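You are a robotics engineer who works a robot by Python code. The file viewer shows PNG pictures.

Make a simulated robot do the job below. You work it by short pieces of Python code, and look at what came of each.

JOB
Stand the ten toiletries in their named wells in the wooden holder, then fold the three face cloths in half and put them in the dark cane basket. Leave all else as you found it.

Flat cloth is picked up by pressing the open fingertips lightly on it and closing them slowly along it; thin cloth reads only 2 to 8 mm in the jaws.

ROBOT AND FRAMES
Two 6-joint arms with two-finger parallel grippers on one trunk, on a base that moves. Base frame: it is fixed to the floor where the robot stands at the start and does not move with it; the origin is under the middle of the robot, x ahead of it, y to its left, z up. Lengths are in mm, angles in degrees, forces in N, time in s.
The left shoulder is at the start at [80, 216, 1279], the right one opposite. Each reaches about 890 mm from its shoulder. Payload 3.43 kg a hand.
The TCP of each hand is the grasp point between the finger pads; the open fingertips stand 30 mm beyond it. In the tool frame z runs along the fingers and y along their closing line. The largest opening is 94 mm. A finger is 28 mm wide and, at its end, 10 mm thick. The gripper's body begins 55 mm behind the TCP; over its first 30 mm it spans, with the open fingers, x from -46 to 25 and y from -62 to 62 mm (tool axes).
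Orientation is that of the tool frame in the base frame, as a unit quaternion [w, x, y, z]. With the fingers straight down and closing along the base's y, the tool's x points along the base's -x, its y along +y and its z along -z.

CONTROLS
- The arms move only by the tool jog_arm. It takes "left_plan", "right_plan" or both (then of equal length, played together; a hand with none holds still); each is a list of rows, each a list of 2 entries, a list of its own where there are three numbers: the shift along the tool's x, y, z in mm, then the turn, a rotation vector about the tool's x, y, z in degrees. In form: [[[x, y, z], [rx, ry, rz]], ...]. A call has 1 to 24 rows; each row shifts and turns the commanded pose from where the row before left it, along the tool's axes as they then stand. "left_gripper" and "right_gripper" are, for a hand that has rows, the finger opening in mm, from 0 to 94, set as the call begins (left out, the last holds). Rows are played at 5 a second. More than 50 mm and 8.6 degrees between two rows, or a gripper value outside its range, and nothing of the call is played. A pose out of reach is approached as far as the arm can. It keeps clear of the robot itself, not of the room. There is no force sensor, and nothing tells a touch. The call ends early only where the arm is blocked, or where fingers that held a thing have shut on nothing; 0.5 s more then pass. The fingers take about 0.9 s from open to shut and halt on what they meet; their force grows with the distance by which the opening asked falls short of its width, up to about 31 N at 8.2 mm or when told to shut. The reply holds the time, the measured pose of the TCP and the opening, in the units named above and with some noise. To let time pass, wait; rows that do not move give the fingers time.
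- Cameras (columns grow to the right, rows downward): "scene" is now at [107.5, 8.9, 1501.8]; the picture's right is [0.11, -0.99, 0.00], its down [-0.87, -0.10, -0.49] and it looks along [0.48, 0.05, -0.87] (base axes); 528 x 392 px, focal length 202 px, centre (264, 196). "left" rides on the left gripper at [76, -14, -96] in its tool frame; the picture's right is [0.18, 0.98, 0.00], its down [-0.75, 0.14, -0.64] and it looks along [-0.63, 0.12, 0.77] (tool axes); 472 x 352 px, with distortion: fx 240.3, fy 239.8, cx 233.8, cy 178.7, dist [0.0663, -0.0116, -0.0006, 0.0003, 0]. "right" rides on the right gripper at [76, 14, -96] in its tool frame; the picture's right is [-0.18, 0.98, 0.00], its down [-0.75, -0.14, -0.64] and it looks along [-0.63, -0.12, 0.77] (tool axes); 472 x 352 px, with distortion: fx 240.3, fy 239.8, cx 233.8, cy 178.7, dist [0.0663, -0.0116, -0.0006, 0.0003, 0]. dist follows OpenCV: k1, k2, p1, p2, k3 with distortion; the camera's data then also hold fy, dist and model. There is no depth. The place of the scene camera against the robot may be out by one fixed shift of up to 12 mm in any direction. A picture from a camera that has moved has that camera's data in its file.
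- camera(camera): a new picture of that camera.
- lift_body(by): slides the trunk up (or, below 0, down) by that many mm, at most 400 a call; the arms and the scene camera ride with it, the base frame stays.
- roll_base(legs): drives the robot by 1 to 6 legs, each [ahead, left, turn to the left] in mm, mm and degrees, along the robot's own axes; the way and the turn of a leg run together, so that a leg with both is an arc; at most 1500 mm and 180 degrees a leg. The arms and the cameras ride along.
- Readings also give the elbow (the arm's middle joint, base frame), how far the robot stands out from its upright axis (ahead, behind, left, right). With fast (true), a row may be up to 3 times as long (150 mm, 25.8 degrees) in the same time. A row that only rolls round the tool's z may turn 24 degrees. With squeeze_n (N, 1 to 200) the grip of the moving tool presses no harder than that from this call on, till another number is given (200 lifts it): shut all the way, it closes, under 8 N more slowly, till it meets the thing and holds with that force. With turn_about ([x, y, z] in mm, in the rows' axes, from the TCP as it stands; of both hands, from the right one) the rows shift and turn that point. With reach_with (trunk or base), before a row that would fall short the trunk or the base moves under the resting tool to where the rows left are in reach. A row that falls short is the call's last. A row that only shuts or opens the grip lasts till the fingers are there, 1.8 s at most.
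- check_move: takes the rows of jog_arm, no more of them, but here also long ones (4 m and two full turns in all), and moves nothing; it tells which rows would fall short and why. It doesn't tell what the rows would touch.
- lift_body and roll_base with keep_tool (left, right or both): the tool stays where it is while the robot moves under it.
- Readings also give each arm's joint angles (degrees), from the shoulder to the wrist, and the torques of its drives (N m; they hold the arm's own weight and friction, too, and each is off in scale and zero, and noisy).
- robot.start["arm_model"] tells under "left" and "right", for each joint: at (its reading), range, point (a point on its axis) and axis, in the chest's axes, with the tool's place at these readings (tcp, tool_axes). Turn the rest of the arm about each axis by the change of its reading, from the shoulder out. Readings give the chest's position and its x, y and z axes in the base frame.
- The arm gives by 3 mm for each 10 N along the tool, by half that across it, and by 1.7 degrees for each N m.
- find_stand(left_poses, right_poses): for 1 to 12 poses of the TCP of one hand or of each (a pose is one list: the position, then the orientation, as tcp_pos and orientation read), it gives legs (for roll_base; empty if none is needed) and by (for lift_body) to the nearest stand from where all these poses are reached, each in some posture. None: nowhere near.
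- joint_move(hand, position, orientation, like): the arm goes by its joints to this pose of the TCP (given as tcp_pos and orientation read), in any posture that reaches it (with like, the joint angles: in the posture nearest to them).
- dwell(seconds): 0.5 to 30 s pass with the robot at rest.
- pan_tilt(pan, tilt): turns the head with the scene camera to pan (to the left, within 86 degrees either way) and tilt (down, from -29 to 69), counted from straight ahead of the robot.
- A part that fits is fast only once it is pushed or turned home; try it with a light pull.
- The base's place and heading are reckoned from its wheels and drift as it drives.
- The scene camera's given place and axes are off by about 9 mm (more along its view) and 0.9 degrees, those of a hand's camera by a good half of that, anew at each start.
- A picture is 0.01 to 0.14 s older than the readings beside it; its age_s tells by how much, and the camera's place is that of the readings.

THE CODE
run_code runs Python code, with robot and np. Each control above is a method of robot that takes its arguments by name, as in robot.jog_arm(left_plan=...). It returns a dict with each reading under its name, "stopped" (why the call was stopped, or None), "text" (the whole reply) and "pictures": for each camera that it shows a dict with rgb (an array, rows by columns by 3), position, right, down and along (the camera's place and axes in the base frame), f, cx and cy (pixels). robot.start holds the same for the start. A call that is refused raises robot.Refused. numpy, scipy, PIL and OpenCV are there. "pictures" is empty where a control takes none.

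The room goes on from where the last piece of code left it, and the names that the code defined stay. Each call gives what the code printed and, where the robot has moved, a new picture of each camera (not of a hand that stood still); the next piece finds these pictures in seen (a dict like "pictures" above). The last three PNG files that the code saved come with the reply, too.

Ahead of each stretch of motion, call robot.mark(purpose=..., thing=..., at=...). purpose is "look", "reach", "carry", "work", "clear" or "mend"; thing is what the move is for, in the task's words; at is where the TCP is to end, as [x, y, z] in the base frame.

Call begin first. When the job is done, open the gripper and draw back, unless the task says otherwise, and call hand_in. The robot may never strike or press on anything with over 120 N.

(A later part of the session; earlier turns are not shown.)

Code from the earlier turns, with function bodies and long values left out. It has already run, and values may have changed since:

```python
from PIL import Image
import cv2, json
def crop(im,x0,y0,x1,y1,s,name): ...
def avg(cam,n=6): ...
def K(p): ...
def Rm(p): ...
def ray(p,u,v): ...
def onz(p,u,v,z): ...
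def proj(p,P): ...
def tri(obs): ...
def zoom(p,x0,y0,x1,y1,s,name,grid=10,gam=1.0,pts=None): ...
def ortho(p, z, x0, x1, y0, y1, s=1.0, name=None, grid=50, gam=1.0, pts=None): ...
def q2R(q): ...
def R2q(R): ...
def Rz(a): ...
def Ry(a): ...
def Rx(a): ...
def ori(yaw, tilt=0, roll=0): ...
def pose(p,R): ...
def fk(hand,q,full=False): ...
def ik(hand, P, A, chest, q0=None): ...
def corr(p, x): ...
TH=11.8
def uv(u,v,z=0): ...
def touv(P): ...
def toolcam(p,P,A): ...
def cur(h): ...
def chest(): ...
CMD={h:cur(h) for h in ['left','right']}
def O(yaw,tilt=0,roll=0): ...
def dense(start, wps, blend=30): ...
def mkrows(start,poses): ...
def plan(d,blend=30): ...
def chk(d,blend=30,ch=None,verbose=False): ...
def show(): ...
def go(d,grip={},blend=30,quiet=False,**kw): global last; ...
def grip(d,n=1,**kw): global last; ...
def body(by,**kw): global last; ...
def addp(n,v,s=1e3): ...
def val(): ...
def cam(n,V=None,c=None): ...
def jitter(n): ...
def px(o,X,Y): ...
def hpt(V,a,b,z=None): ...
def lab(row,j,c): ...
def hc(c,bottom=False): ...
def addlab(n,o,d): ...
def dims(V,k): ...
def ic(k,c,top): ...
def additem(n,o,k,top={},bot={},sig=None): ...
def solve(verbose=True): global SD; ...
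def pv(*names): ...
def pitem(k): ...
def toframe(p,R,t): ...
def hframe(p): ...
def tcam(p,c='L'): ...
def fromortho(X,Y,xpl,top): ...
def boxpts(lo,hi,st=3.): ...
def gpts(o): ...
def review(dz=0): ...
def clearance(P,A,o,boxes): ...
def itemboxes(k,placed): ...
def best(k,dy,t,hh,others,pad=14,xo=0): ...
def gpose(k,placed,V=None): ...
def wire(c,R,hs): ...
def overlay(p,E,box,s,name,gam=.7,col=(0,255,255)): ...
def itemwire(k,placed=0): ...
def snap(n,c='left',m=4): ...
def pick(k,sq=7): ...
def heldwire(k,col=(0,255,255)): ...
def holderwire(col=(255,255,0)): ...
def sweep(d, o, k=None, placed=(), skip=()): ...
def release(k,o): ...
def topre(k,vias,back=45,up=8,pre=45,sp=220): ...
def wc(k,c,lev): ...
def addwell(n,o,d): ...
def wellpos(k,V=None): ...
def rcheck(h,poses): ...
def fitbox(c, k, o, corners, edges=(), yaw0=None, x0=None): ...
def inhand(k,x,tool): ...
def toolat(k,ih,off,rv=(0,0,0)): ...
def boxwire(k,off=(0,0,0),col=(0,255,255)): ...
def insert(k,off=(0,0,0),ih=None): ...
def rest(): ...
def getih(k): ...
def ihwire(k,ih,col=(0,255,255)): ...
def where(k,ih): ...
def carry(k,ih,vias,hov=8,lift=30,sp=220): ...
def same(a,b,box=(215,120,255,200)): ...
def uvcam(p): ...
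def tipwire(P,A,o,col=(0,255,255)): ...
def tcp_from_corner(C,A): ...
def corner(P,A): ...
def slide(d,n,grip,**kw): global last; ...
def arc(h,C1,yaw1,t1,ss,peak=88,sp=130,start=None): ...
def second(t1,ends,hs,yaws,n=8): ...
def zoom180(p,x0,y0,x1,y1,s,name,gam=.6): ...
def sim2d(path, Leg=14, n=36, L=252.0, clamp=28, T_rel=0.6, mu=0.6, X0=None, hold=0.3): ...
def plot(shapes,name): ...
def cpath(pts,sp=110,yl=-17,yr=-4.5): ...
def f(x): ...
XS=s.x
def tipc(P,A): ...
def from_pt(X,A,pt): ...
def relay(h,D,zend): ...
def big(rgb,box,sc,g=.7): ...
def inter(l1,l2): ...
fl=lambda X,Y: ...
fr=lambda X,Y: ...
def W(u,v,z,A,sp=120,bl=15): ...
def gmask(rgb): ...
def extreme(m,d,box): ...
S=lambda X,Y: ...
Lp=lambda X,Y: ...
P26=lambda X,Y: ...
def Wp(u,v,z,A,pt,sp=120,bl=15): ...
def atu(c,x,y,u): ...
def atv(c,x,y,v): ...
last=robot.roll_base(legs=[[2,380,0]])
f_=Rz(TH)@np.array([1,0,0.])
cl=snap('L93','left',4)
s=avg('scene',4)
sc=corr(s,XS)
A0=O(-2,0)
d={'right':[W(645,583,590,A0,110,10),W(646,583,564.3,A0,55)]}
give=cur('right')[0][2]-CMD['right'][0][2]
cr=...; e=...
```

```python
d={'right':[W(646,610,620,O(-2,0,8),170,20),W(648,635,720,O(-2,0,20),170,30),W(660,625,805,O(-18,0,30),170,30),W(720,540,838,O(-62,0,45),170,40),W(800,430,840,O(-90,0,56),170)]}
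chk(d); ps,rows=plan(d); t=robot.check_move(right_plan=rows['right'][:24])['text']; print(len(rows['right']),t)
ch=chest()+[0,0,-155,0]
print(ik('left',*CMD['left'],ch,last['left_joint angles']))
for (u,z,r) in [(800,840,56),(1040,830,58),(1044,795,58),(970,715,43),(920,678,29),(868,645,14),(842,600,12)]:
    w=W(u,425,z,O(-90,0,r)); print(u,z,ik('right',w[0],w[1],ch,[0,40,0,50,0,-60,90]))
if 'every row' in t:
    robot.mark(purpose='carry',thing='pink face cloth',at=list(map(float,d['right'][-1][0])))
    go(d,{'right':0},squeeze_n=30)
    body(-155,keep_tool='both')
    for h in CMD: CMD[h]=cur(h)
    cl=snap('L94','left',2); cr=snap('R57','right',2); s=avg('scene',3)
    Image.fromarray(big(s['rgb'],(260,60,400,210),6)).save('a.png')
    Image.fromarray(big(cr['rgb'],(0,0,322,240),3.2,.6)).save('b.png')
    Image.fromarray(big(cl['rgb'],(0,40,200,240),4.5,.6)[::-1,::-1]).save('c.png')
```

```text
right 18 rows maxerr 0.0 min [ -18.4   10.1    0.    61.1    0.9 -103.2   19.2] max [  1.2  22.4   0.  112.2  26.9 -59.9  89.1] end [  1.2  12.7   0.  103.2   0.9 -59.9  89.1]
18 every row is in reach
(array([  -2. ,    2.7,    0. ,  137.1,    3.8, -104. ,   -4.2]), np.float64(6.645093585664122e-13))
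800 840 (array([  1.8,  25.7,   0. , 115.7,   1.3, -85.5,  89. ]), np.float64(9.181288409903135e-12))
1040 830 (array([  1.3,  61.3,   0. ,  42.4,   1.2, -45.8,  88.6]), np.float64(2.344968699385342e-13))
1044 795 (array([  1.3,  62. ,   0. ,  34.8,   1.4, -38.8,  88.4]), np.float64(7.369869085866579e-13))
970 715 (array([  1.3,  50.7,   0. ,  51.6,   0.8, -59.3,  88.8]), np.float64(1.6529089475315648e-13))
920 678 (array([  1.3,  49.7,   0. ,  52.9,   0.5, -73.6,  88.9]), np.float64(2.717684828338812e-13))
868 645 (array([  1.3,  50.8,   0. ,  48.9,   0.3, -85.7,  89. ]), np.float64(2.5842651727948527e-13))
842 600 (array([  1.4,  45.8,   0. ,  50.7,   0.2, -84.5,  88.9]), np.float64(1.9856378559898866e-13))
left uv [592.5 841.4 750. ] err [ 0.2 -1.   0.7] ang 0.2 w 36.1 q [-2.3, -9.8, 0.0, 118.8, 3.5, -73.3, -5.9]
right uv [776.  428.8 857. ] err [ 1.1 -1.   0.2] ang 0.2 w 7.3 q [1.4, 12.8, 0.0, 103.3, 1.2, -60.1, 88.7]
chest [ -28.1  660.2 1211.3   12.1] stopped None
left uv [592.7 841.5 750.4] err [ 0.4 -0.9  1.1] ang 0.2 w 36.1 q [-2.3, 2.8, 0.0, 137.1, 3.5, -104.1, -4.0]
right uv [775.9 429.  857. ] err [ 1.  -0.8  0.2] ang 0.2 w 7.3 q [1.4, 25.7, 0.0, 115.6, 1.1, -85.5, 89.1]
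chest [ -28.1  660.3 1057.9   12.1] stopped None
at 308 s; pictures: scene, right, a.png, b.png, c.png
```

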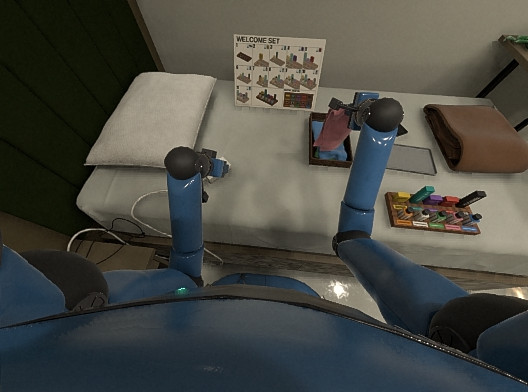

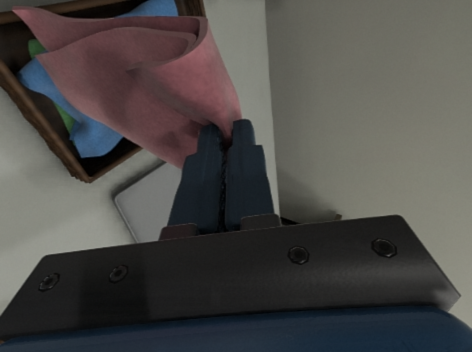

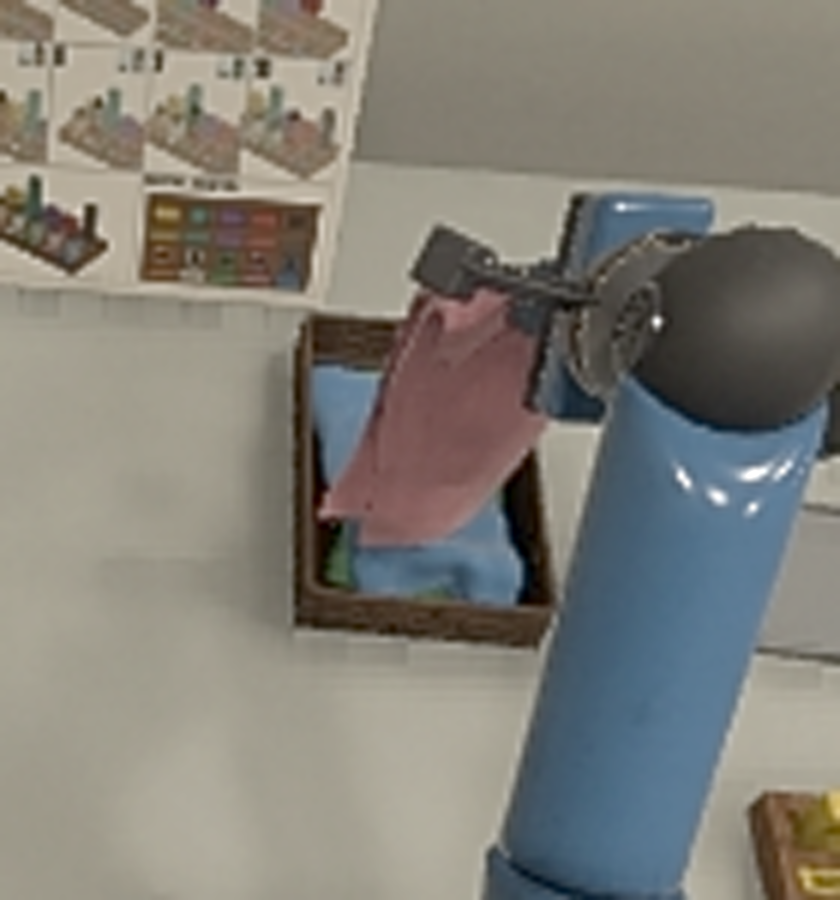

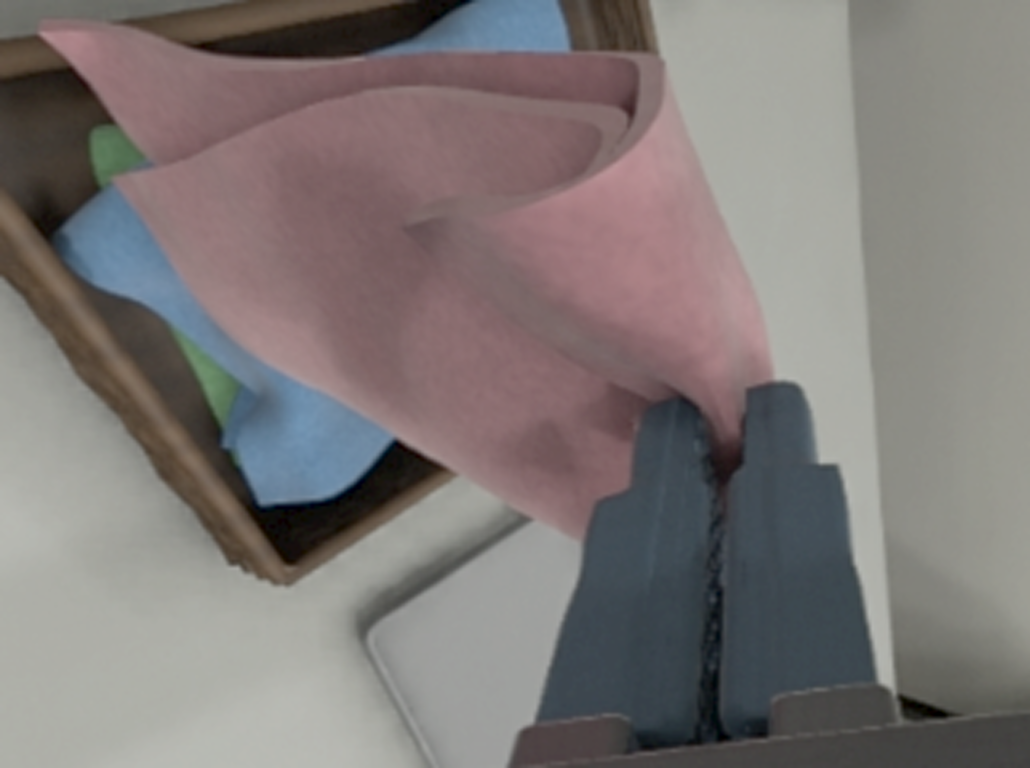

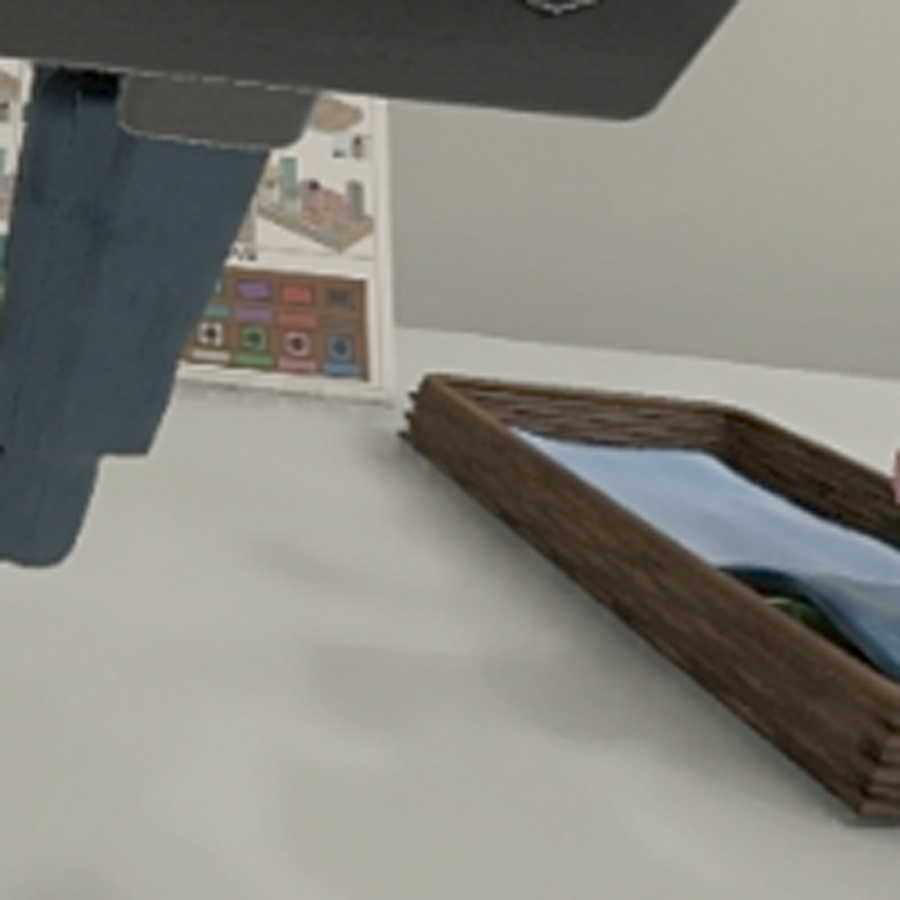

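```python
sc=corr(s,XS); Q=lambda X,Y:(X/3.2-.5,Y/3.2-.5); S=lambda X,Y:(260+X/6-.5,60+Y/6-.5)
print('tips',touv(tipc(*cur('right'))))
for a_,b_ in [((113,181),(357,546)),((40,27),(317,516))]:
    X,res=tri([(cr,*Q(*a_)),(sc,*S(*b_))]); print(touv(X),res)
for a_ in [(287,575),(440,478),(10,218),(30,55),(330,10),(650,20)]: print('rim',touv(onz(cr,*Q(*a_),598)))
for b_ in [(300,592),(553,612),(305,315)]: print('rim scene',touv(onz(sc,*S(*b_),600)))
```

```text
tips [800.8 429.  840.2]
[803.5 476.4 634.1] [array([-0., -0.]), array([-0., -0.])]
[799.6 510.1 663.6] [array([-0.3, -1.3]), array([0.2, 0.1])]
rim [786.4 332.1 598. ]
rim [865.1 330.7 598. ]
rim [785.5 471.2 598. ]
rim [815.9 505.5 598. ]
rim [912.3 502.5 598. ]
rim [1084.5  472.6  598. ]
rim scene [787.2 509.1 600. ]
rim scene [788.2 329.6 600. ]
rim scene [1084.6  501.2  600. ]
at 308 s; pictures: none, as the robot has not moved
```

```python
R_=lambda r:O(-90,0,r)
d={'right':[W(1008,409,838,R_(58),160,25),W(1039,404,812,R_(58),70,8),W(1033,408,786,R_(57),70,8),W(1006,420,758,R_(52),100,12),W(966,424,718,R_(43),110,12),W(918,421,680,R_(29),110,12),W(868,418,648,R_(14),110)]}
chk(d)
robot.mark(purpose='carry',thing='pink face cloth',at=list(map(float,d['right'][-1][0])))
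go(d)
cl=snap('L95','left',3); s=avg('scene',4); sc=corr(s,XS); cr=snap('R58','right',3)
Image.fromarray(big(s['rgb'],(290,80,390,180),9,.7)).save('a.png')
Image.fromarray(big(cr['rgb'],(0,0,472,260),2.6,.55)).save('b.png')
Image.fromarray(big(cl['rgb'],(0,40,160,200),6,.6)[::-1,::-1]).save('c.png')
```

```text
right 21 rows maxerr 0.0 min [  1.5  27.6   0.   40.5   0.4 -86.   86. ] max [  3.1  60.    0.  111.8   3.5 -42.4  89. ] end [  2.   50.7   0.   49.3   0.4 -86.   88.3]
left uv [592.8 841.5 749.9] err [ 0.1  0.  -0.5] ang 0.0 w 36.1 q [-2.3, 2.7, 0.0, 137.1, 3.5, -104.0, -4.1]
right uv [860.8 418.3 676.9] err [ 0.   0.3 -0.2] ang 0.4 w 7.0 q [2.0, 50.5, 0.0, 49.7, 0.5, -86.1, 88.7]
chest [ -28.   660.3 1057.9   12.1] stopped None
at 313 s; pictures: scene, right, a.png, b.png, c.png
```

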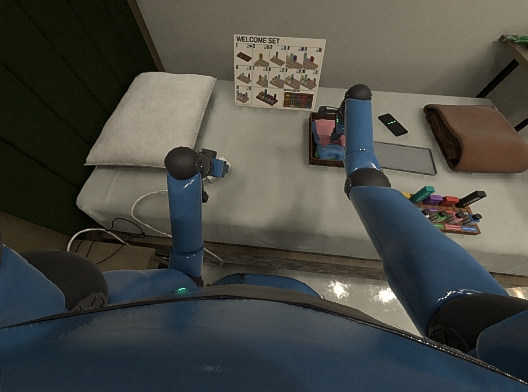

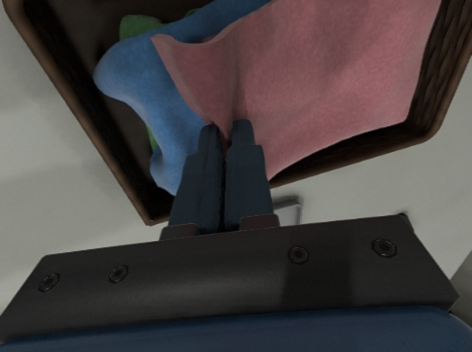

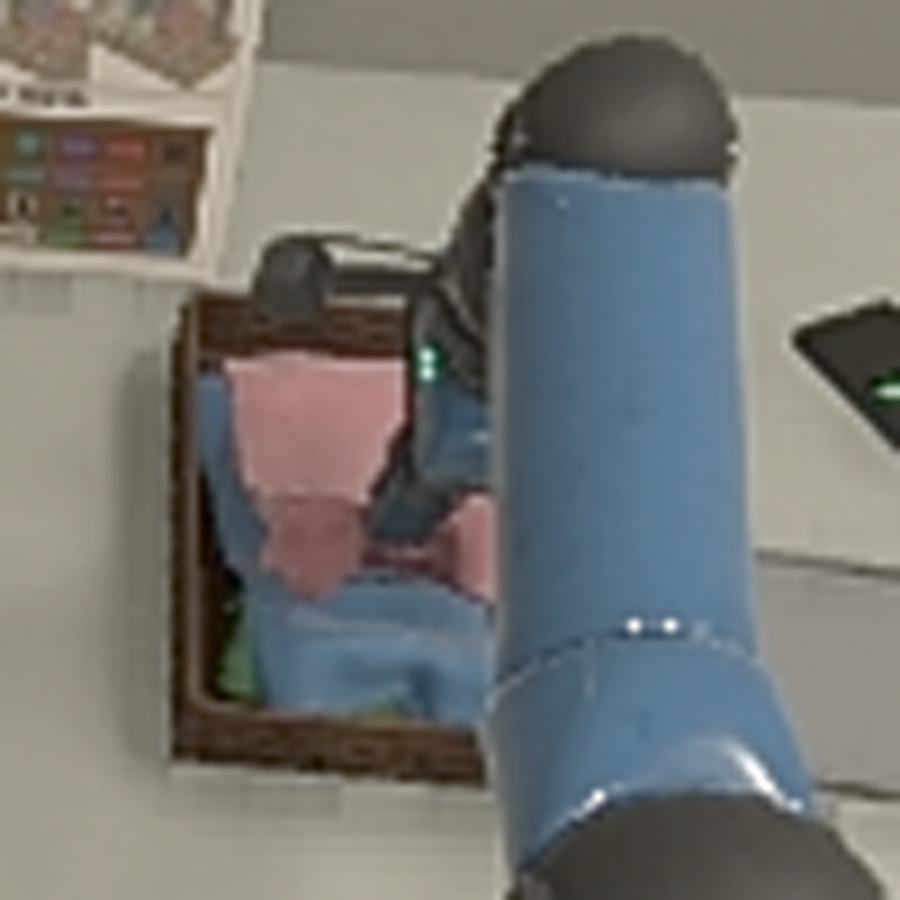

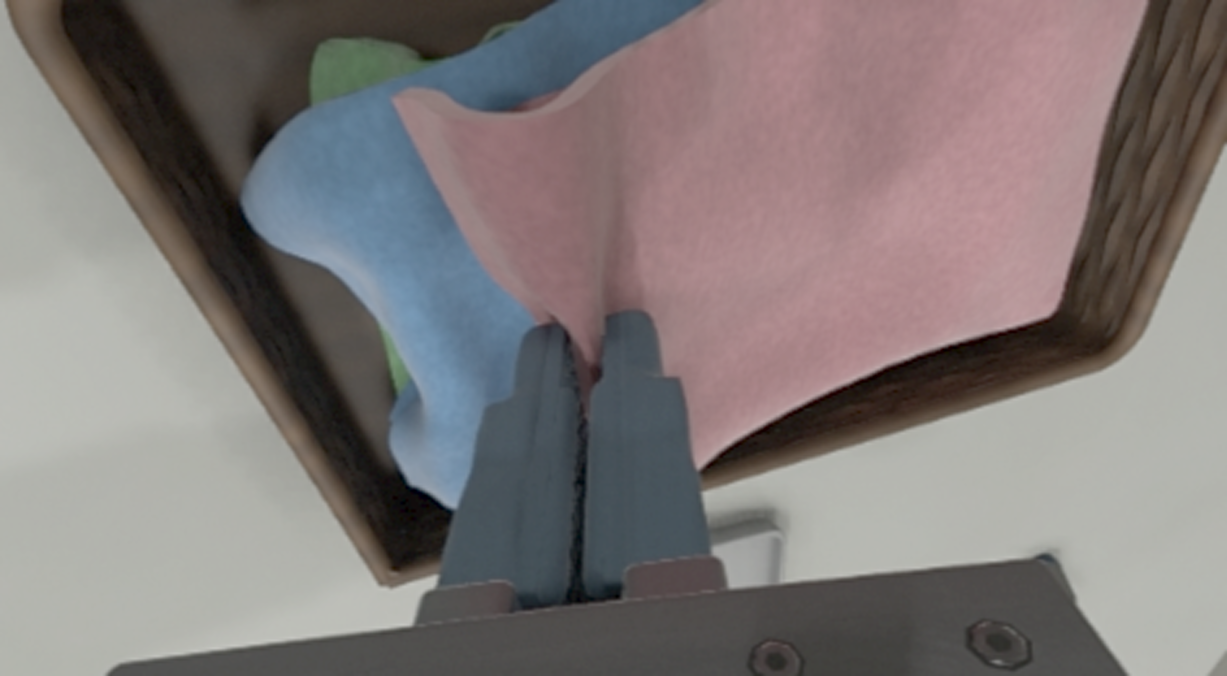

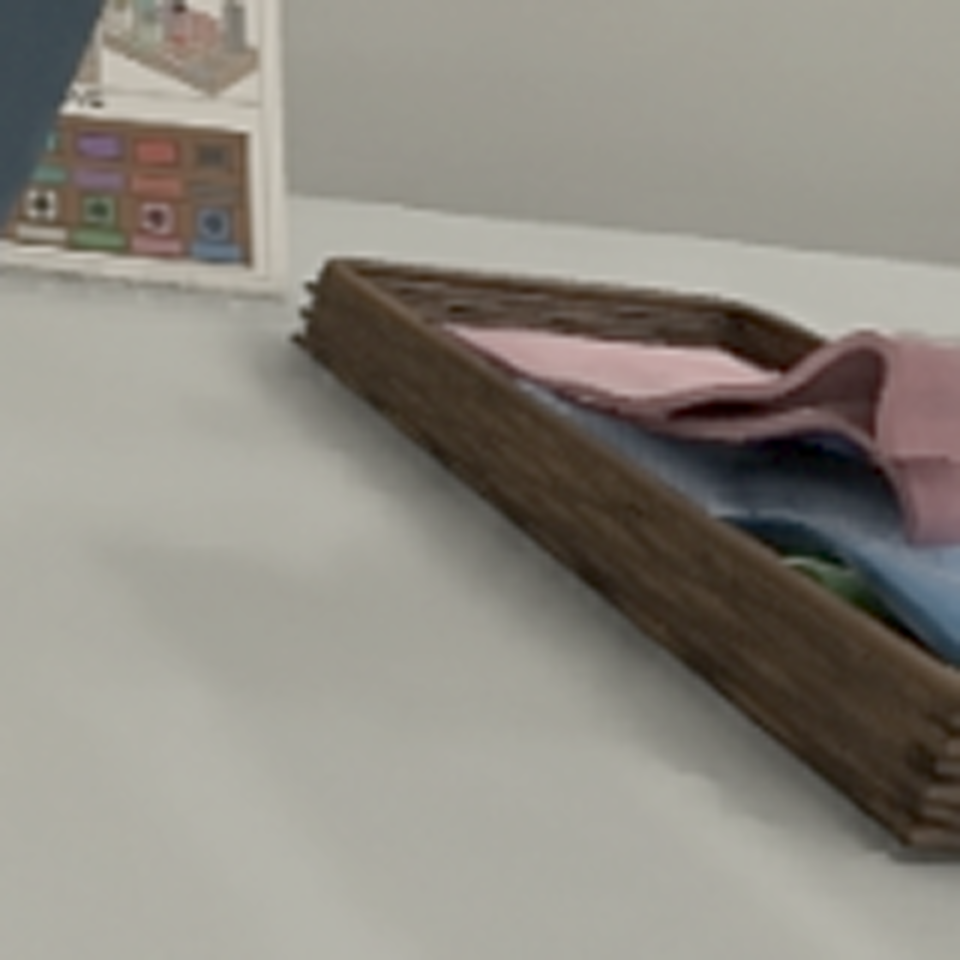

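```python
Ar=R_(12)
d={'right':[W(843,420,640,Ar,70,6),W(842,420,620,Ar,60,5),W(846,420,606,Ar,45)]}
chk(d)
robot.mark(purpose='carry',thing='pink face cloth',at=list(map(float,d['right'][-1][0])))
go(d)
cr=snap('R59','right',2)
Image.fromarray(big(cr['rgb'],(0,0,472,260),2.3,.55)).save('a.png')
robot.mark(purpose='clear',thing='pink face cloth',at=list(map(float,CMD['right'][0]+[0,0,40])))
slide({'right':Rz(TH)@np.array([-4,0,0.])},3,44,squeeze_n=20)
go({'right':[W(846,420,650,Ar,100)]},{'right':60})
cl=snap('L96','left',3); s=avg('scene',4); cr=snap('R60','right',3)
Image.fromarray(big(cr['rgb'],(0,0,472,260),2.6,.55)).save('b.png')
Image.fromarray(np.hstack([big(s['rgb'],(295,90,375,180),8,.7),big(cl['rgb'],(0,60,120,180),6,.6)[::-1,::-1]])).save('c.png')
```

```text
right 6 rows maxerr 0.0 min [  1.8  45.9   0.   49.8   0.3 -90.2  88.4] max [  2.   49.3   0.   55.4   0.4 -84.5  88.5] end [  1.8  46.7   0.   49.8   0.3 -84.5  88.4]
left uv [592.8 841.6 749.7] err [ 0.1  0.1 -0.7] ang 0.0 w 36.1 q [-2.3, 2.7, 0.0, 137.0, 3.5, -103.9, -4.1]
right uv [840.3 420.8 636. ] err [0.4 0.8 0.7] ang 0.4 w 7.0 q [1.9, 46.8, 0.0, 49.7, 0.6, -84.6, 88.7]
chest [ -28.2  660.3 1057.9   12.1] stopped None
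left uv [592.9 841.5 749.7] err [ 0.2  0.1 -0.7] ang 0.0 w 36.1 q [-2.3, 2.7, 0.0, 137.0, 3.5, -104.0, -4.1]
right uv [835.8 420.4 635. ] err [-0.   0.4 -0.3] ang 0.4 w 44.0 q [1.9, 45.7, 0.0, 51.8, 0.6, -85.4, 88.7]
chest [ -28.1  660.3 1057.9   12.1] stopped None
left uv [592.9 841.5 749.6] err [ 0.2  0.1 -0.8] ang 0.0 w 36.1 q [-2.3, 2.7, 0.0, 137.0, 3.5, -104.0, -4.1]
right uv [840.1 420.7 679.5] err [0.2 0.7 0.2] ang 0.4 w 59.9 q [1.9, 47.4, 0.0, 56.5, 0.6, -91.9, 88.8]
chest [ -28.   660.3 1057.9   12.1] stopped None
at 317 s; pictures: scene, right, a.png, b.png, c.png
```

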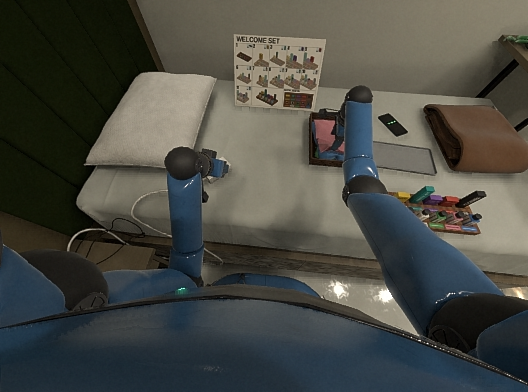

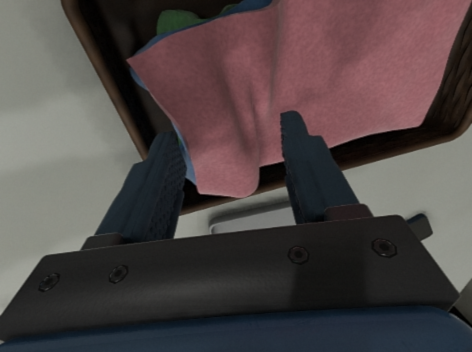

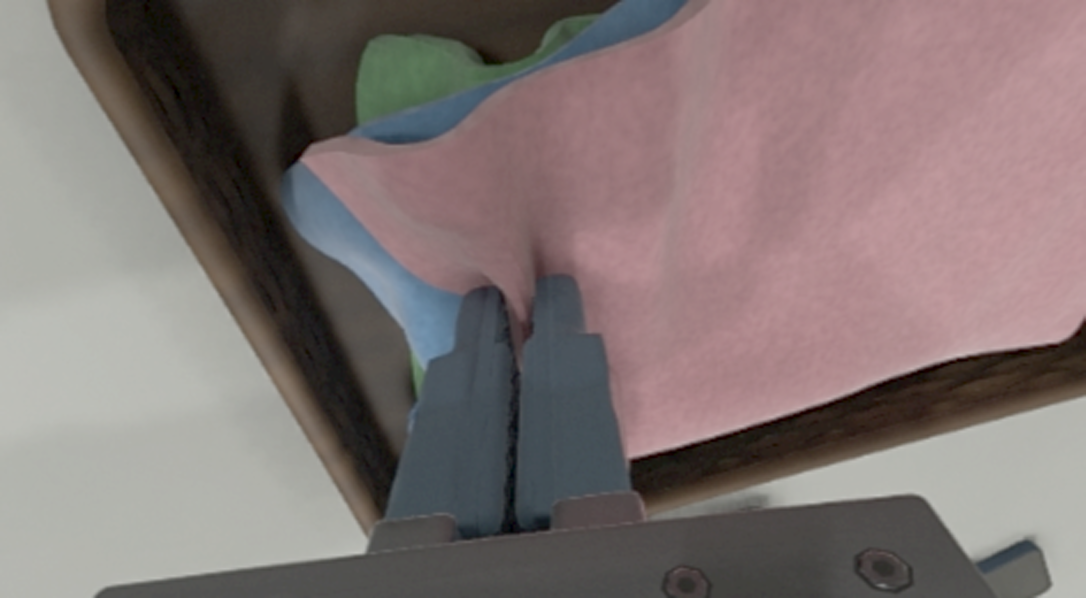

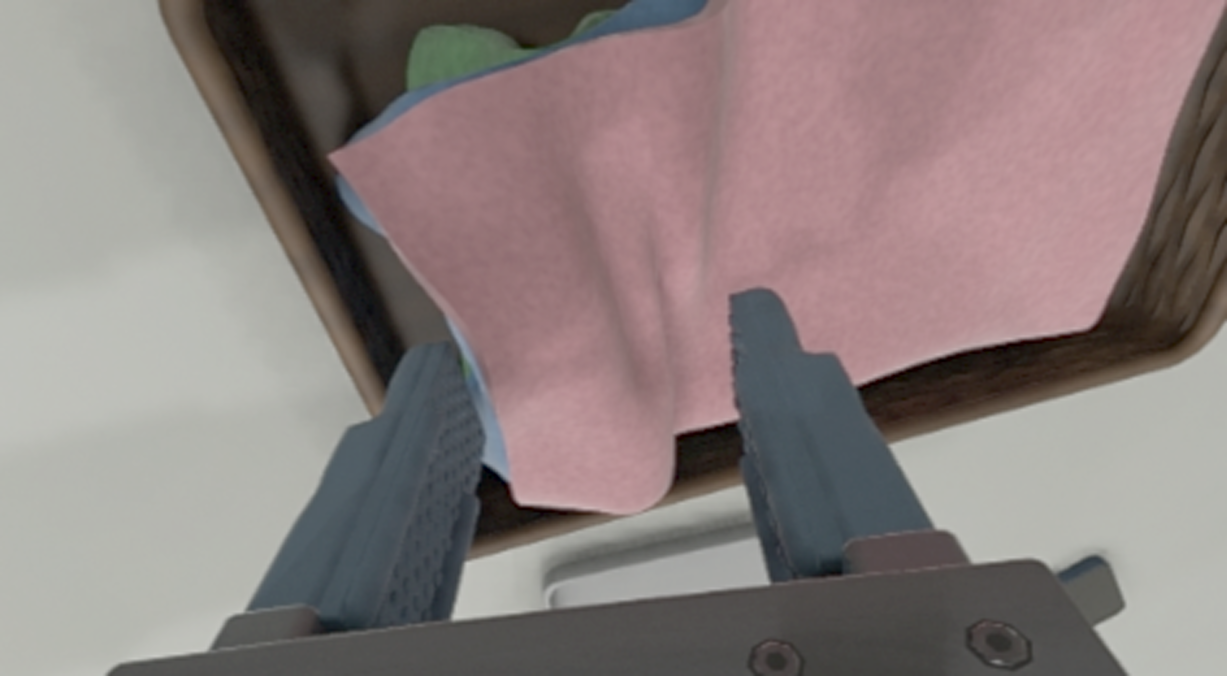

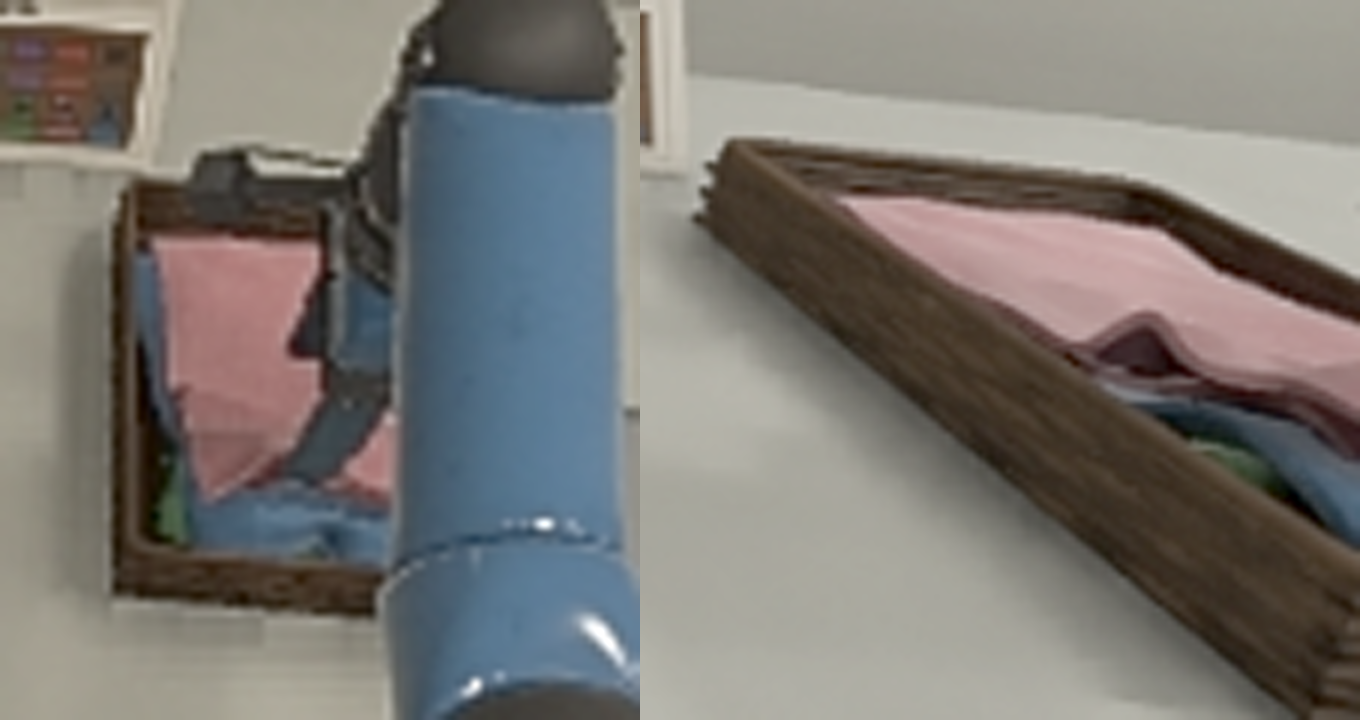

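```python
s=avg('scene',8); sc=corr(s,XS); cl=snap('L96','left',6)
Image.fromarray(big(s['rgb'],(305,105,355,170),16,.7)).save('a.png')
Image.fromarray(big(cl['rgb'],(0,70,110,170),10,.5)[::-1,::-1]).save('b.png')
c59=cam('R59'); Q2=lambda X,Y:(X/2.6-.5,Y/2.6-.5)
X,res=tri([(cr,*Q2(329,153)),(sc,295+208/8-.5,90+502/8-.5)]); print('pink corner',touv(X),res)
print('left edge by left cam (v=478):')
for X_,Y_ in [(850,200),(1070,345),(1150,312),(1200,372),(1280,388),(1355,425)]:
    print(atv(cl,120-(X_-640)/6-.5,180-Y_/6-.5,478).round())
print('blue',[atv(cl,120-(X_-640)/6-.5,180-Y_/6-.5,480).round() for X_,Y_ in [(1150,400),(1240,415),(1340,515)]])
print('green',[atv(cl,120-(X_-640)/6-.5,180-Y_/6-.5,475).round() for X_,Y_ in [(1210,440),(1270,470)]])
print('crease side',[atv(cr,*Q2(X_,Y_),356).round() for X_,Y_ in [(520,505),(630,513),(672,470),(680,435),(870,382),(1090,328)]])
```

```text
pink corner [805.  469.2 622.5] [array([1.2, 4.2]), array([-0.5, -0. ])]
left edge by left cam (v=478):
[1023.  478.  598.]
[907. 478. 597.]
[885. 478. 620.]
[864. 478. 612.]
[842. 478. 620.]
[822. 478. 621.]
blue [array([874., 480., 597.]), array([848., 480., 608.]), array([816., 480., 599.])]
green [array([858., 475., 594.]), array([840., 475., 597.])]
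crease side [array([814., 356., 612.]), array([849., 356., 631.]), array([868., 356., 616.]), array([876., 356., 599.]), array([948., 356., 599.]), array([1026.,  356.,  603.])]
at 317 s; pictures: a.png, b.png
```

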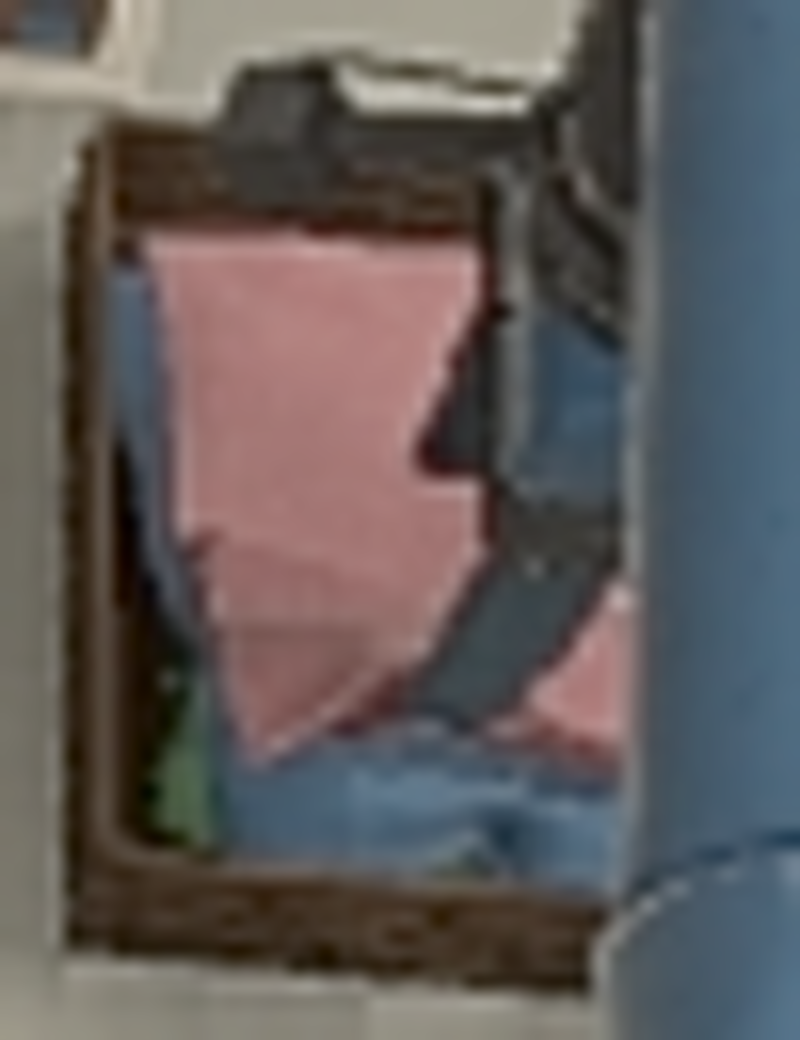

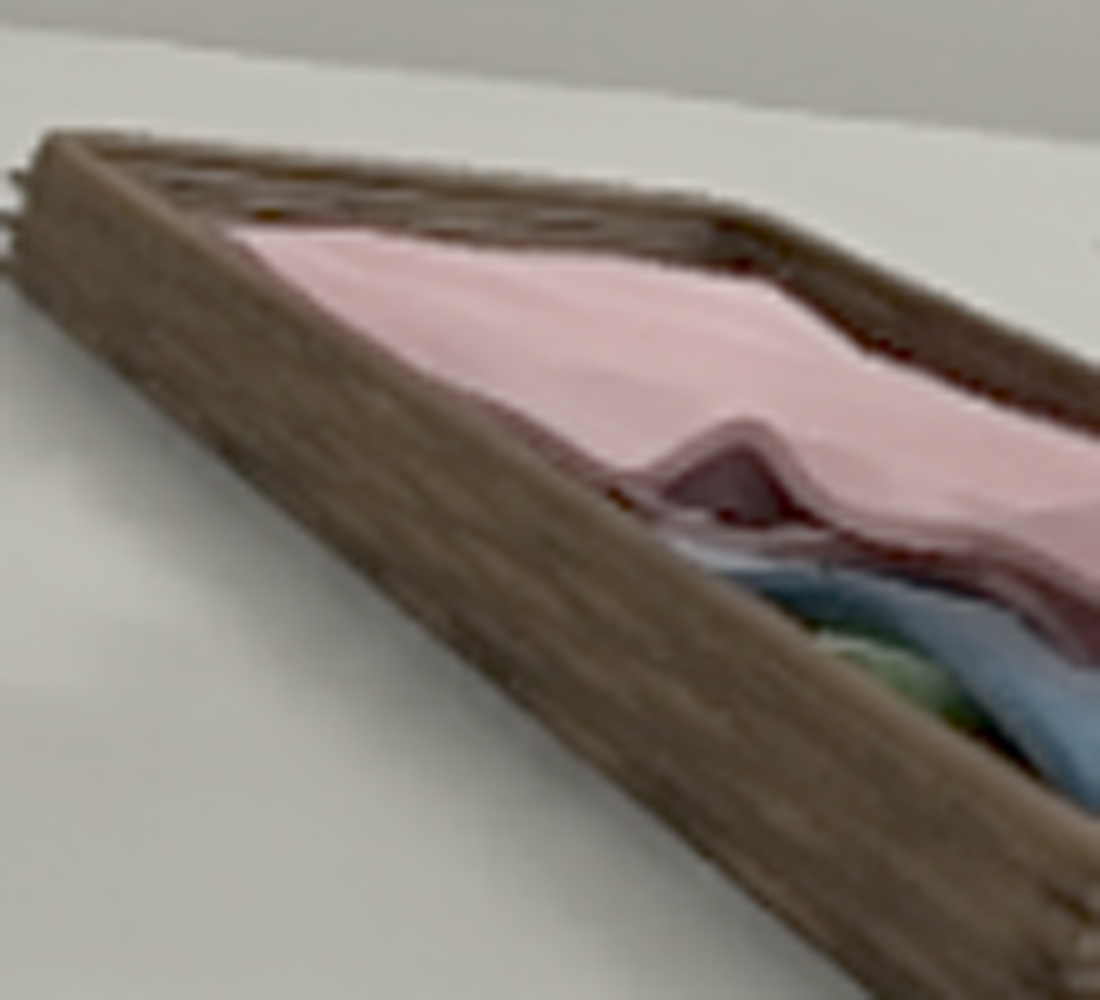

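```python
Ap=O(0,12)
d={'right':[W(851,419,652,O(-12,12,2),120,10),W(852,419,632,Ap,90,6),W(852,419,599,Ap,50)]}
chk(d)
robot.mark(purpose='work',thing='pink face cloth',at=list(map(float,d['right'][-1][0])))
go(d,{'right':74})
cl=snap('L97','left',3); cr=snap('R61','right',3)
Image.fromarray(big(cr['rgb'],(0,0,472,260),2.4,.55)[::-1,::-1]).save('a.png')
Image.fromarray(big(cl['rgb'],(0,70,110,170),8,.5)[::-1,::-1]).save('b.png')
```

```text
right 16 rows maxerr 0.0 min [  1.7  47.5   0.   45.3  -0.2 -91.8  -1.7] max [  1.9  48.4   0.   56.3   0.3 -81.7  84.3] end [  1.9  48.4   0.   45.3   0.3 -81.7  -1.7]
left uv [592.5 841.6 750. ] err [-0.2  0.1 -0.4] ang 0.0 w 36.1 q [-2.3, 2.7, 0.0, 137.0, 3.5, -103.9, -4.1]
right uv [846.6 419.3 630.7] err [0.8 0.5 2.4] ang 0.2 w 73.6 q [1.9, 48.6, 0.0, 45.2, 0.4, -81.8, -1.6]
chest [ -28.7  660.3 1058.    12.1] stopped None
at 321 s; pictures: scene, right, a.png, b.png
```

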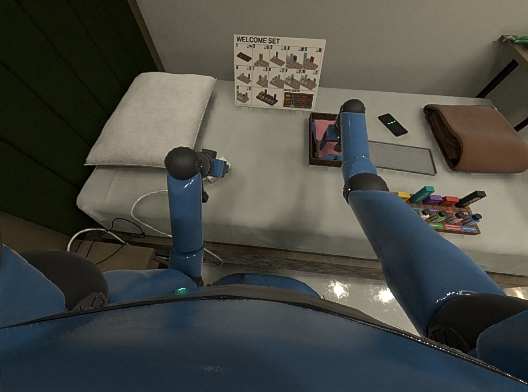

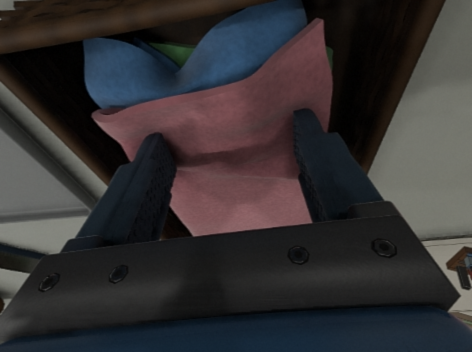

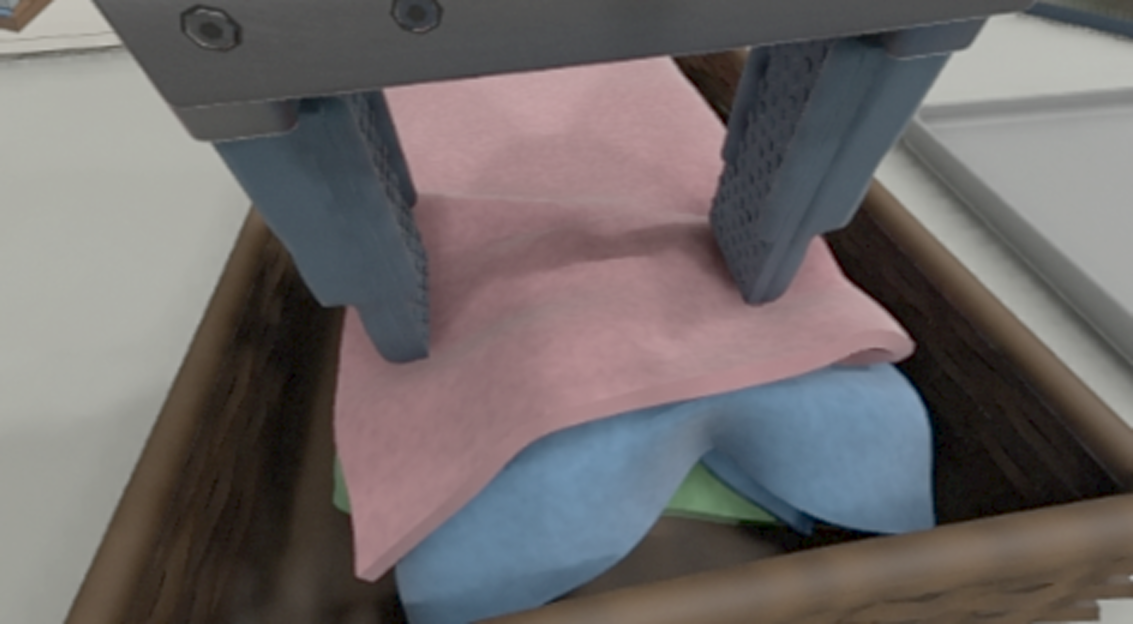

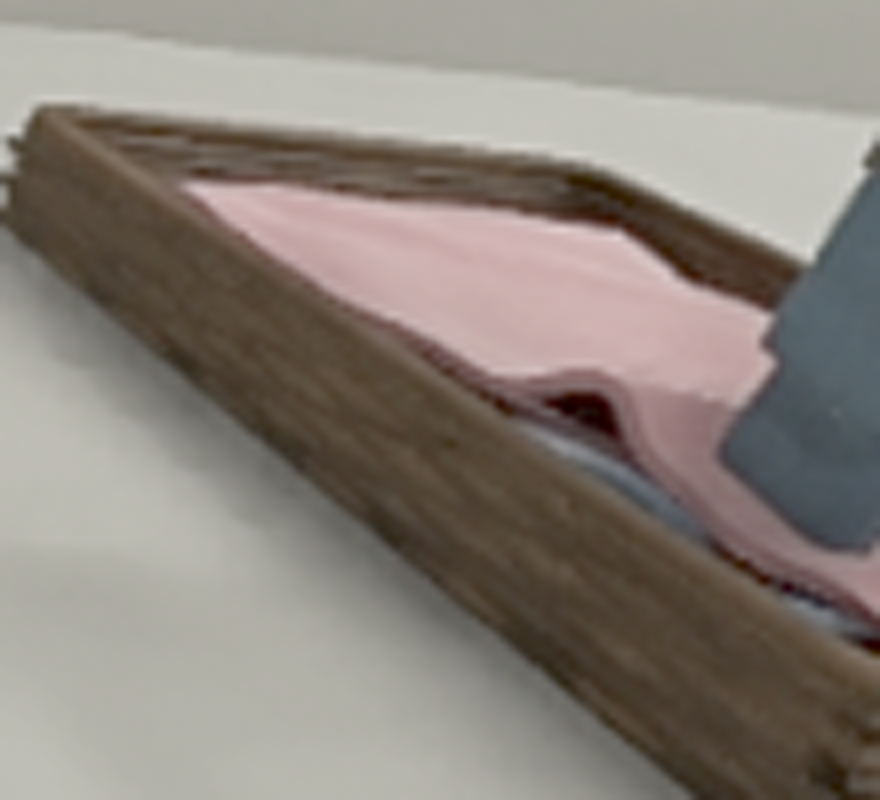

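```python
d={'right':[W(850,419,640,Ap,90,10),W(835,419,685,O(0,18),120)]}
robot.mark(purpose='clear',thing='pink face cloth',at=list(map(float,d['right'][-1][0])))
go(d)
cl=snap('L98','left',4); cr=snap('R62','right',4)
Image.fromarray(big(cr['rgb'],(60,0,412,230),3,.55)[::-1,::-1]).save('a.png')
Image.fromarray(big(cl['rgb'],(0,70,110,170),8,.5)[::-1,::-1]).save('b.png')
ortho(uvcam(cr),595,770,1110,310,530,2.5,'c.png',50,.55);
```

```text
left uv [592.9 841.4 749.7] err [ 0.2  0.  -0.7] ang 0.0 w 36.1 q [-2.3, 2.7, 0.0, 137.0, 3.5, -104.0, -4.1]
right uv [825.6 418.9 712.8] err [-0.1 -0.1 -0.7] ang 0.5 w 73.9 q [2.2, 41.7, 0.0, 72.4, 1.0, -96.1, -1.6]
chest [ -28.   660.2 1057.9   12.1] stopped None
at 322 s; pictures: scene, right, a.png, b.png, c.png
```

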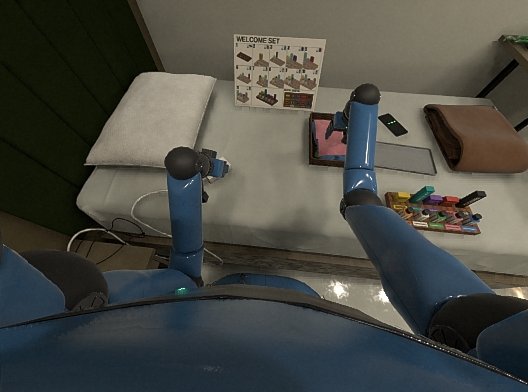

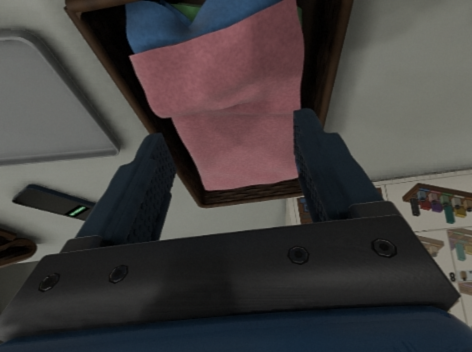

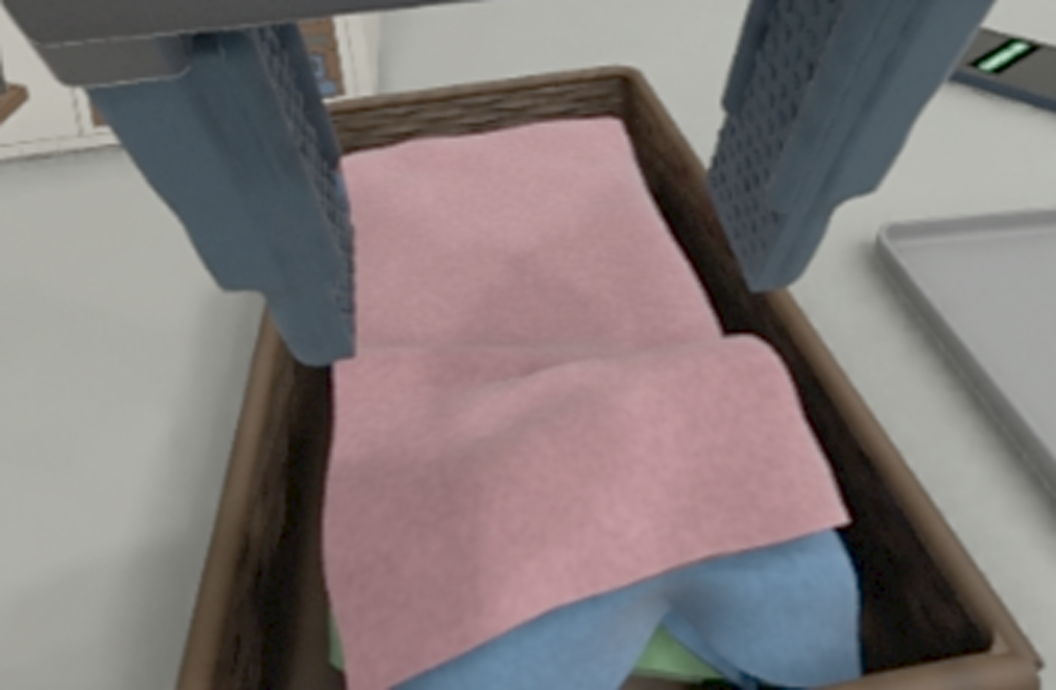

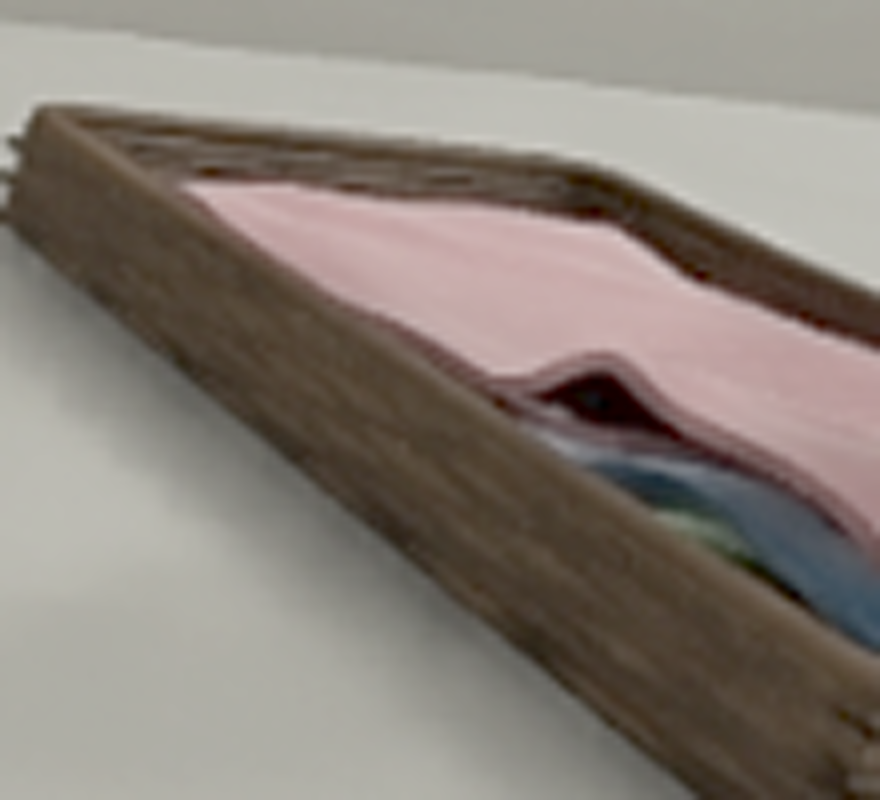

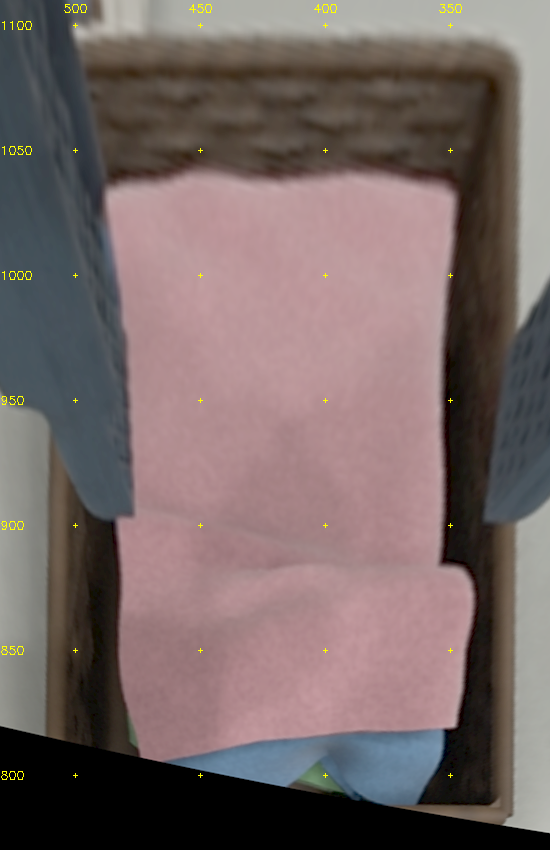

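```python
d={'right':[W(740,440,720,O(0,27),170,30),W(615,465,730,O(0,37),170)]}
chk(d); ps,rows=plan(d); t=robot.check_move(right_plan=rows['right'])['text']; print(t)
if 'every row' in t:
    robot.mark(purpose='clear',thing='dark cane basket',at=list(map(float,d['right'][-1][0])))
    n=len(rows['right'])
    last=robot.jog_arm(right_plan=rows['right'],left_plan=[[[0,0,0],[0,0,0]]]*n,left_gripper=74.,right_gripper=74.)
    CMD['right']=ps['right'][-1]; show()
s=avg('scene',10); sc=corr(s,XS); cr=snap('R63','right',4)
Image.fromarray(cv2.resize(s['rgb'],None,fx=2.2,fy=2.2,interpolation=cv2.INTER_CUBIC)).save('a.png')
s0=corr(robot.start['pictures']['scene'],XS)
a0=ortho(uvcam(s0),565,420,1220,-480,1300,.72,'t0.png',200,.7); a1=ortho(uvcam(sc),565,420,1220,-480,1300,.72,'t1.png',200,.7)
Image.fromarray(np.vstack([np.array(Image.open('t0.png')),np.array(Image.open('t1.png'))])).save('b.png')
ortho(uvcam(sc),585,490,760,-150,240,3,'c.png',100,.7);
```

```text
right 8 rows maxerr 0.0 min [  -5.4    2.7    0.    79.6   -3.5 -105.6   -1.3] max [  1.7  38.3   0.  137.3   0.5 -98.3   3.7] end [  -5.4    2.7    0.   137.3   -3.5 -103.2    3.7]
every row is in reach
left uv [593.2 841.4 749.4] err [ 0.5  0.  -1. ] ang 0.1 w 74.2 q [-2.3, 2.7, 0.0, 136.9, 3.5, -103.9, -4.1]
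right uv [596.7 465.5 753.6] err [-0.3  0.5 -0.4] ang 0.5 w 73.9 q [-5.2, 2.7, 0.0, 137.4, -2.9, -103.1, 3.9]
chest [ -28.1  660.3 1057.9   12.1] stopped None
at 324 s; pictures: scene, right, left, t1.png, b.png, c.png
```

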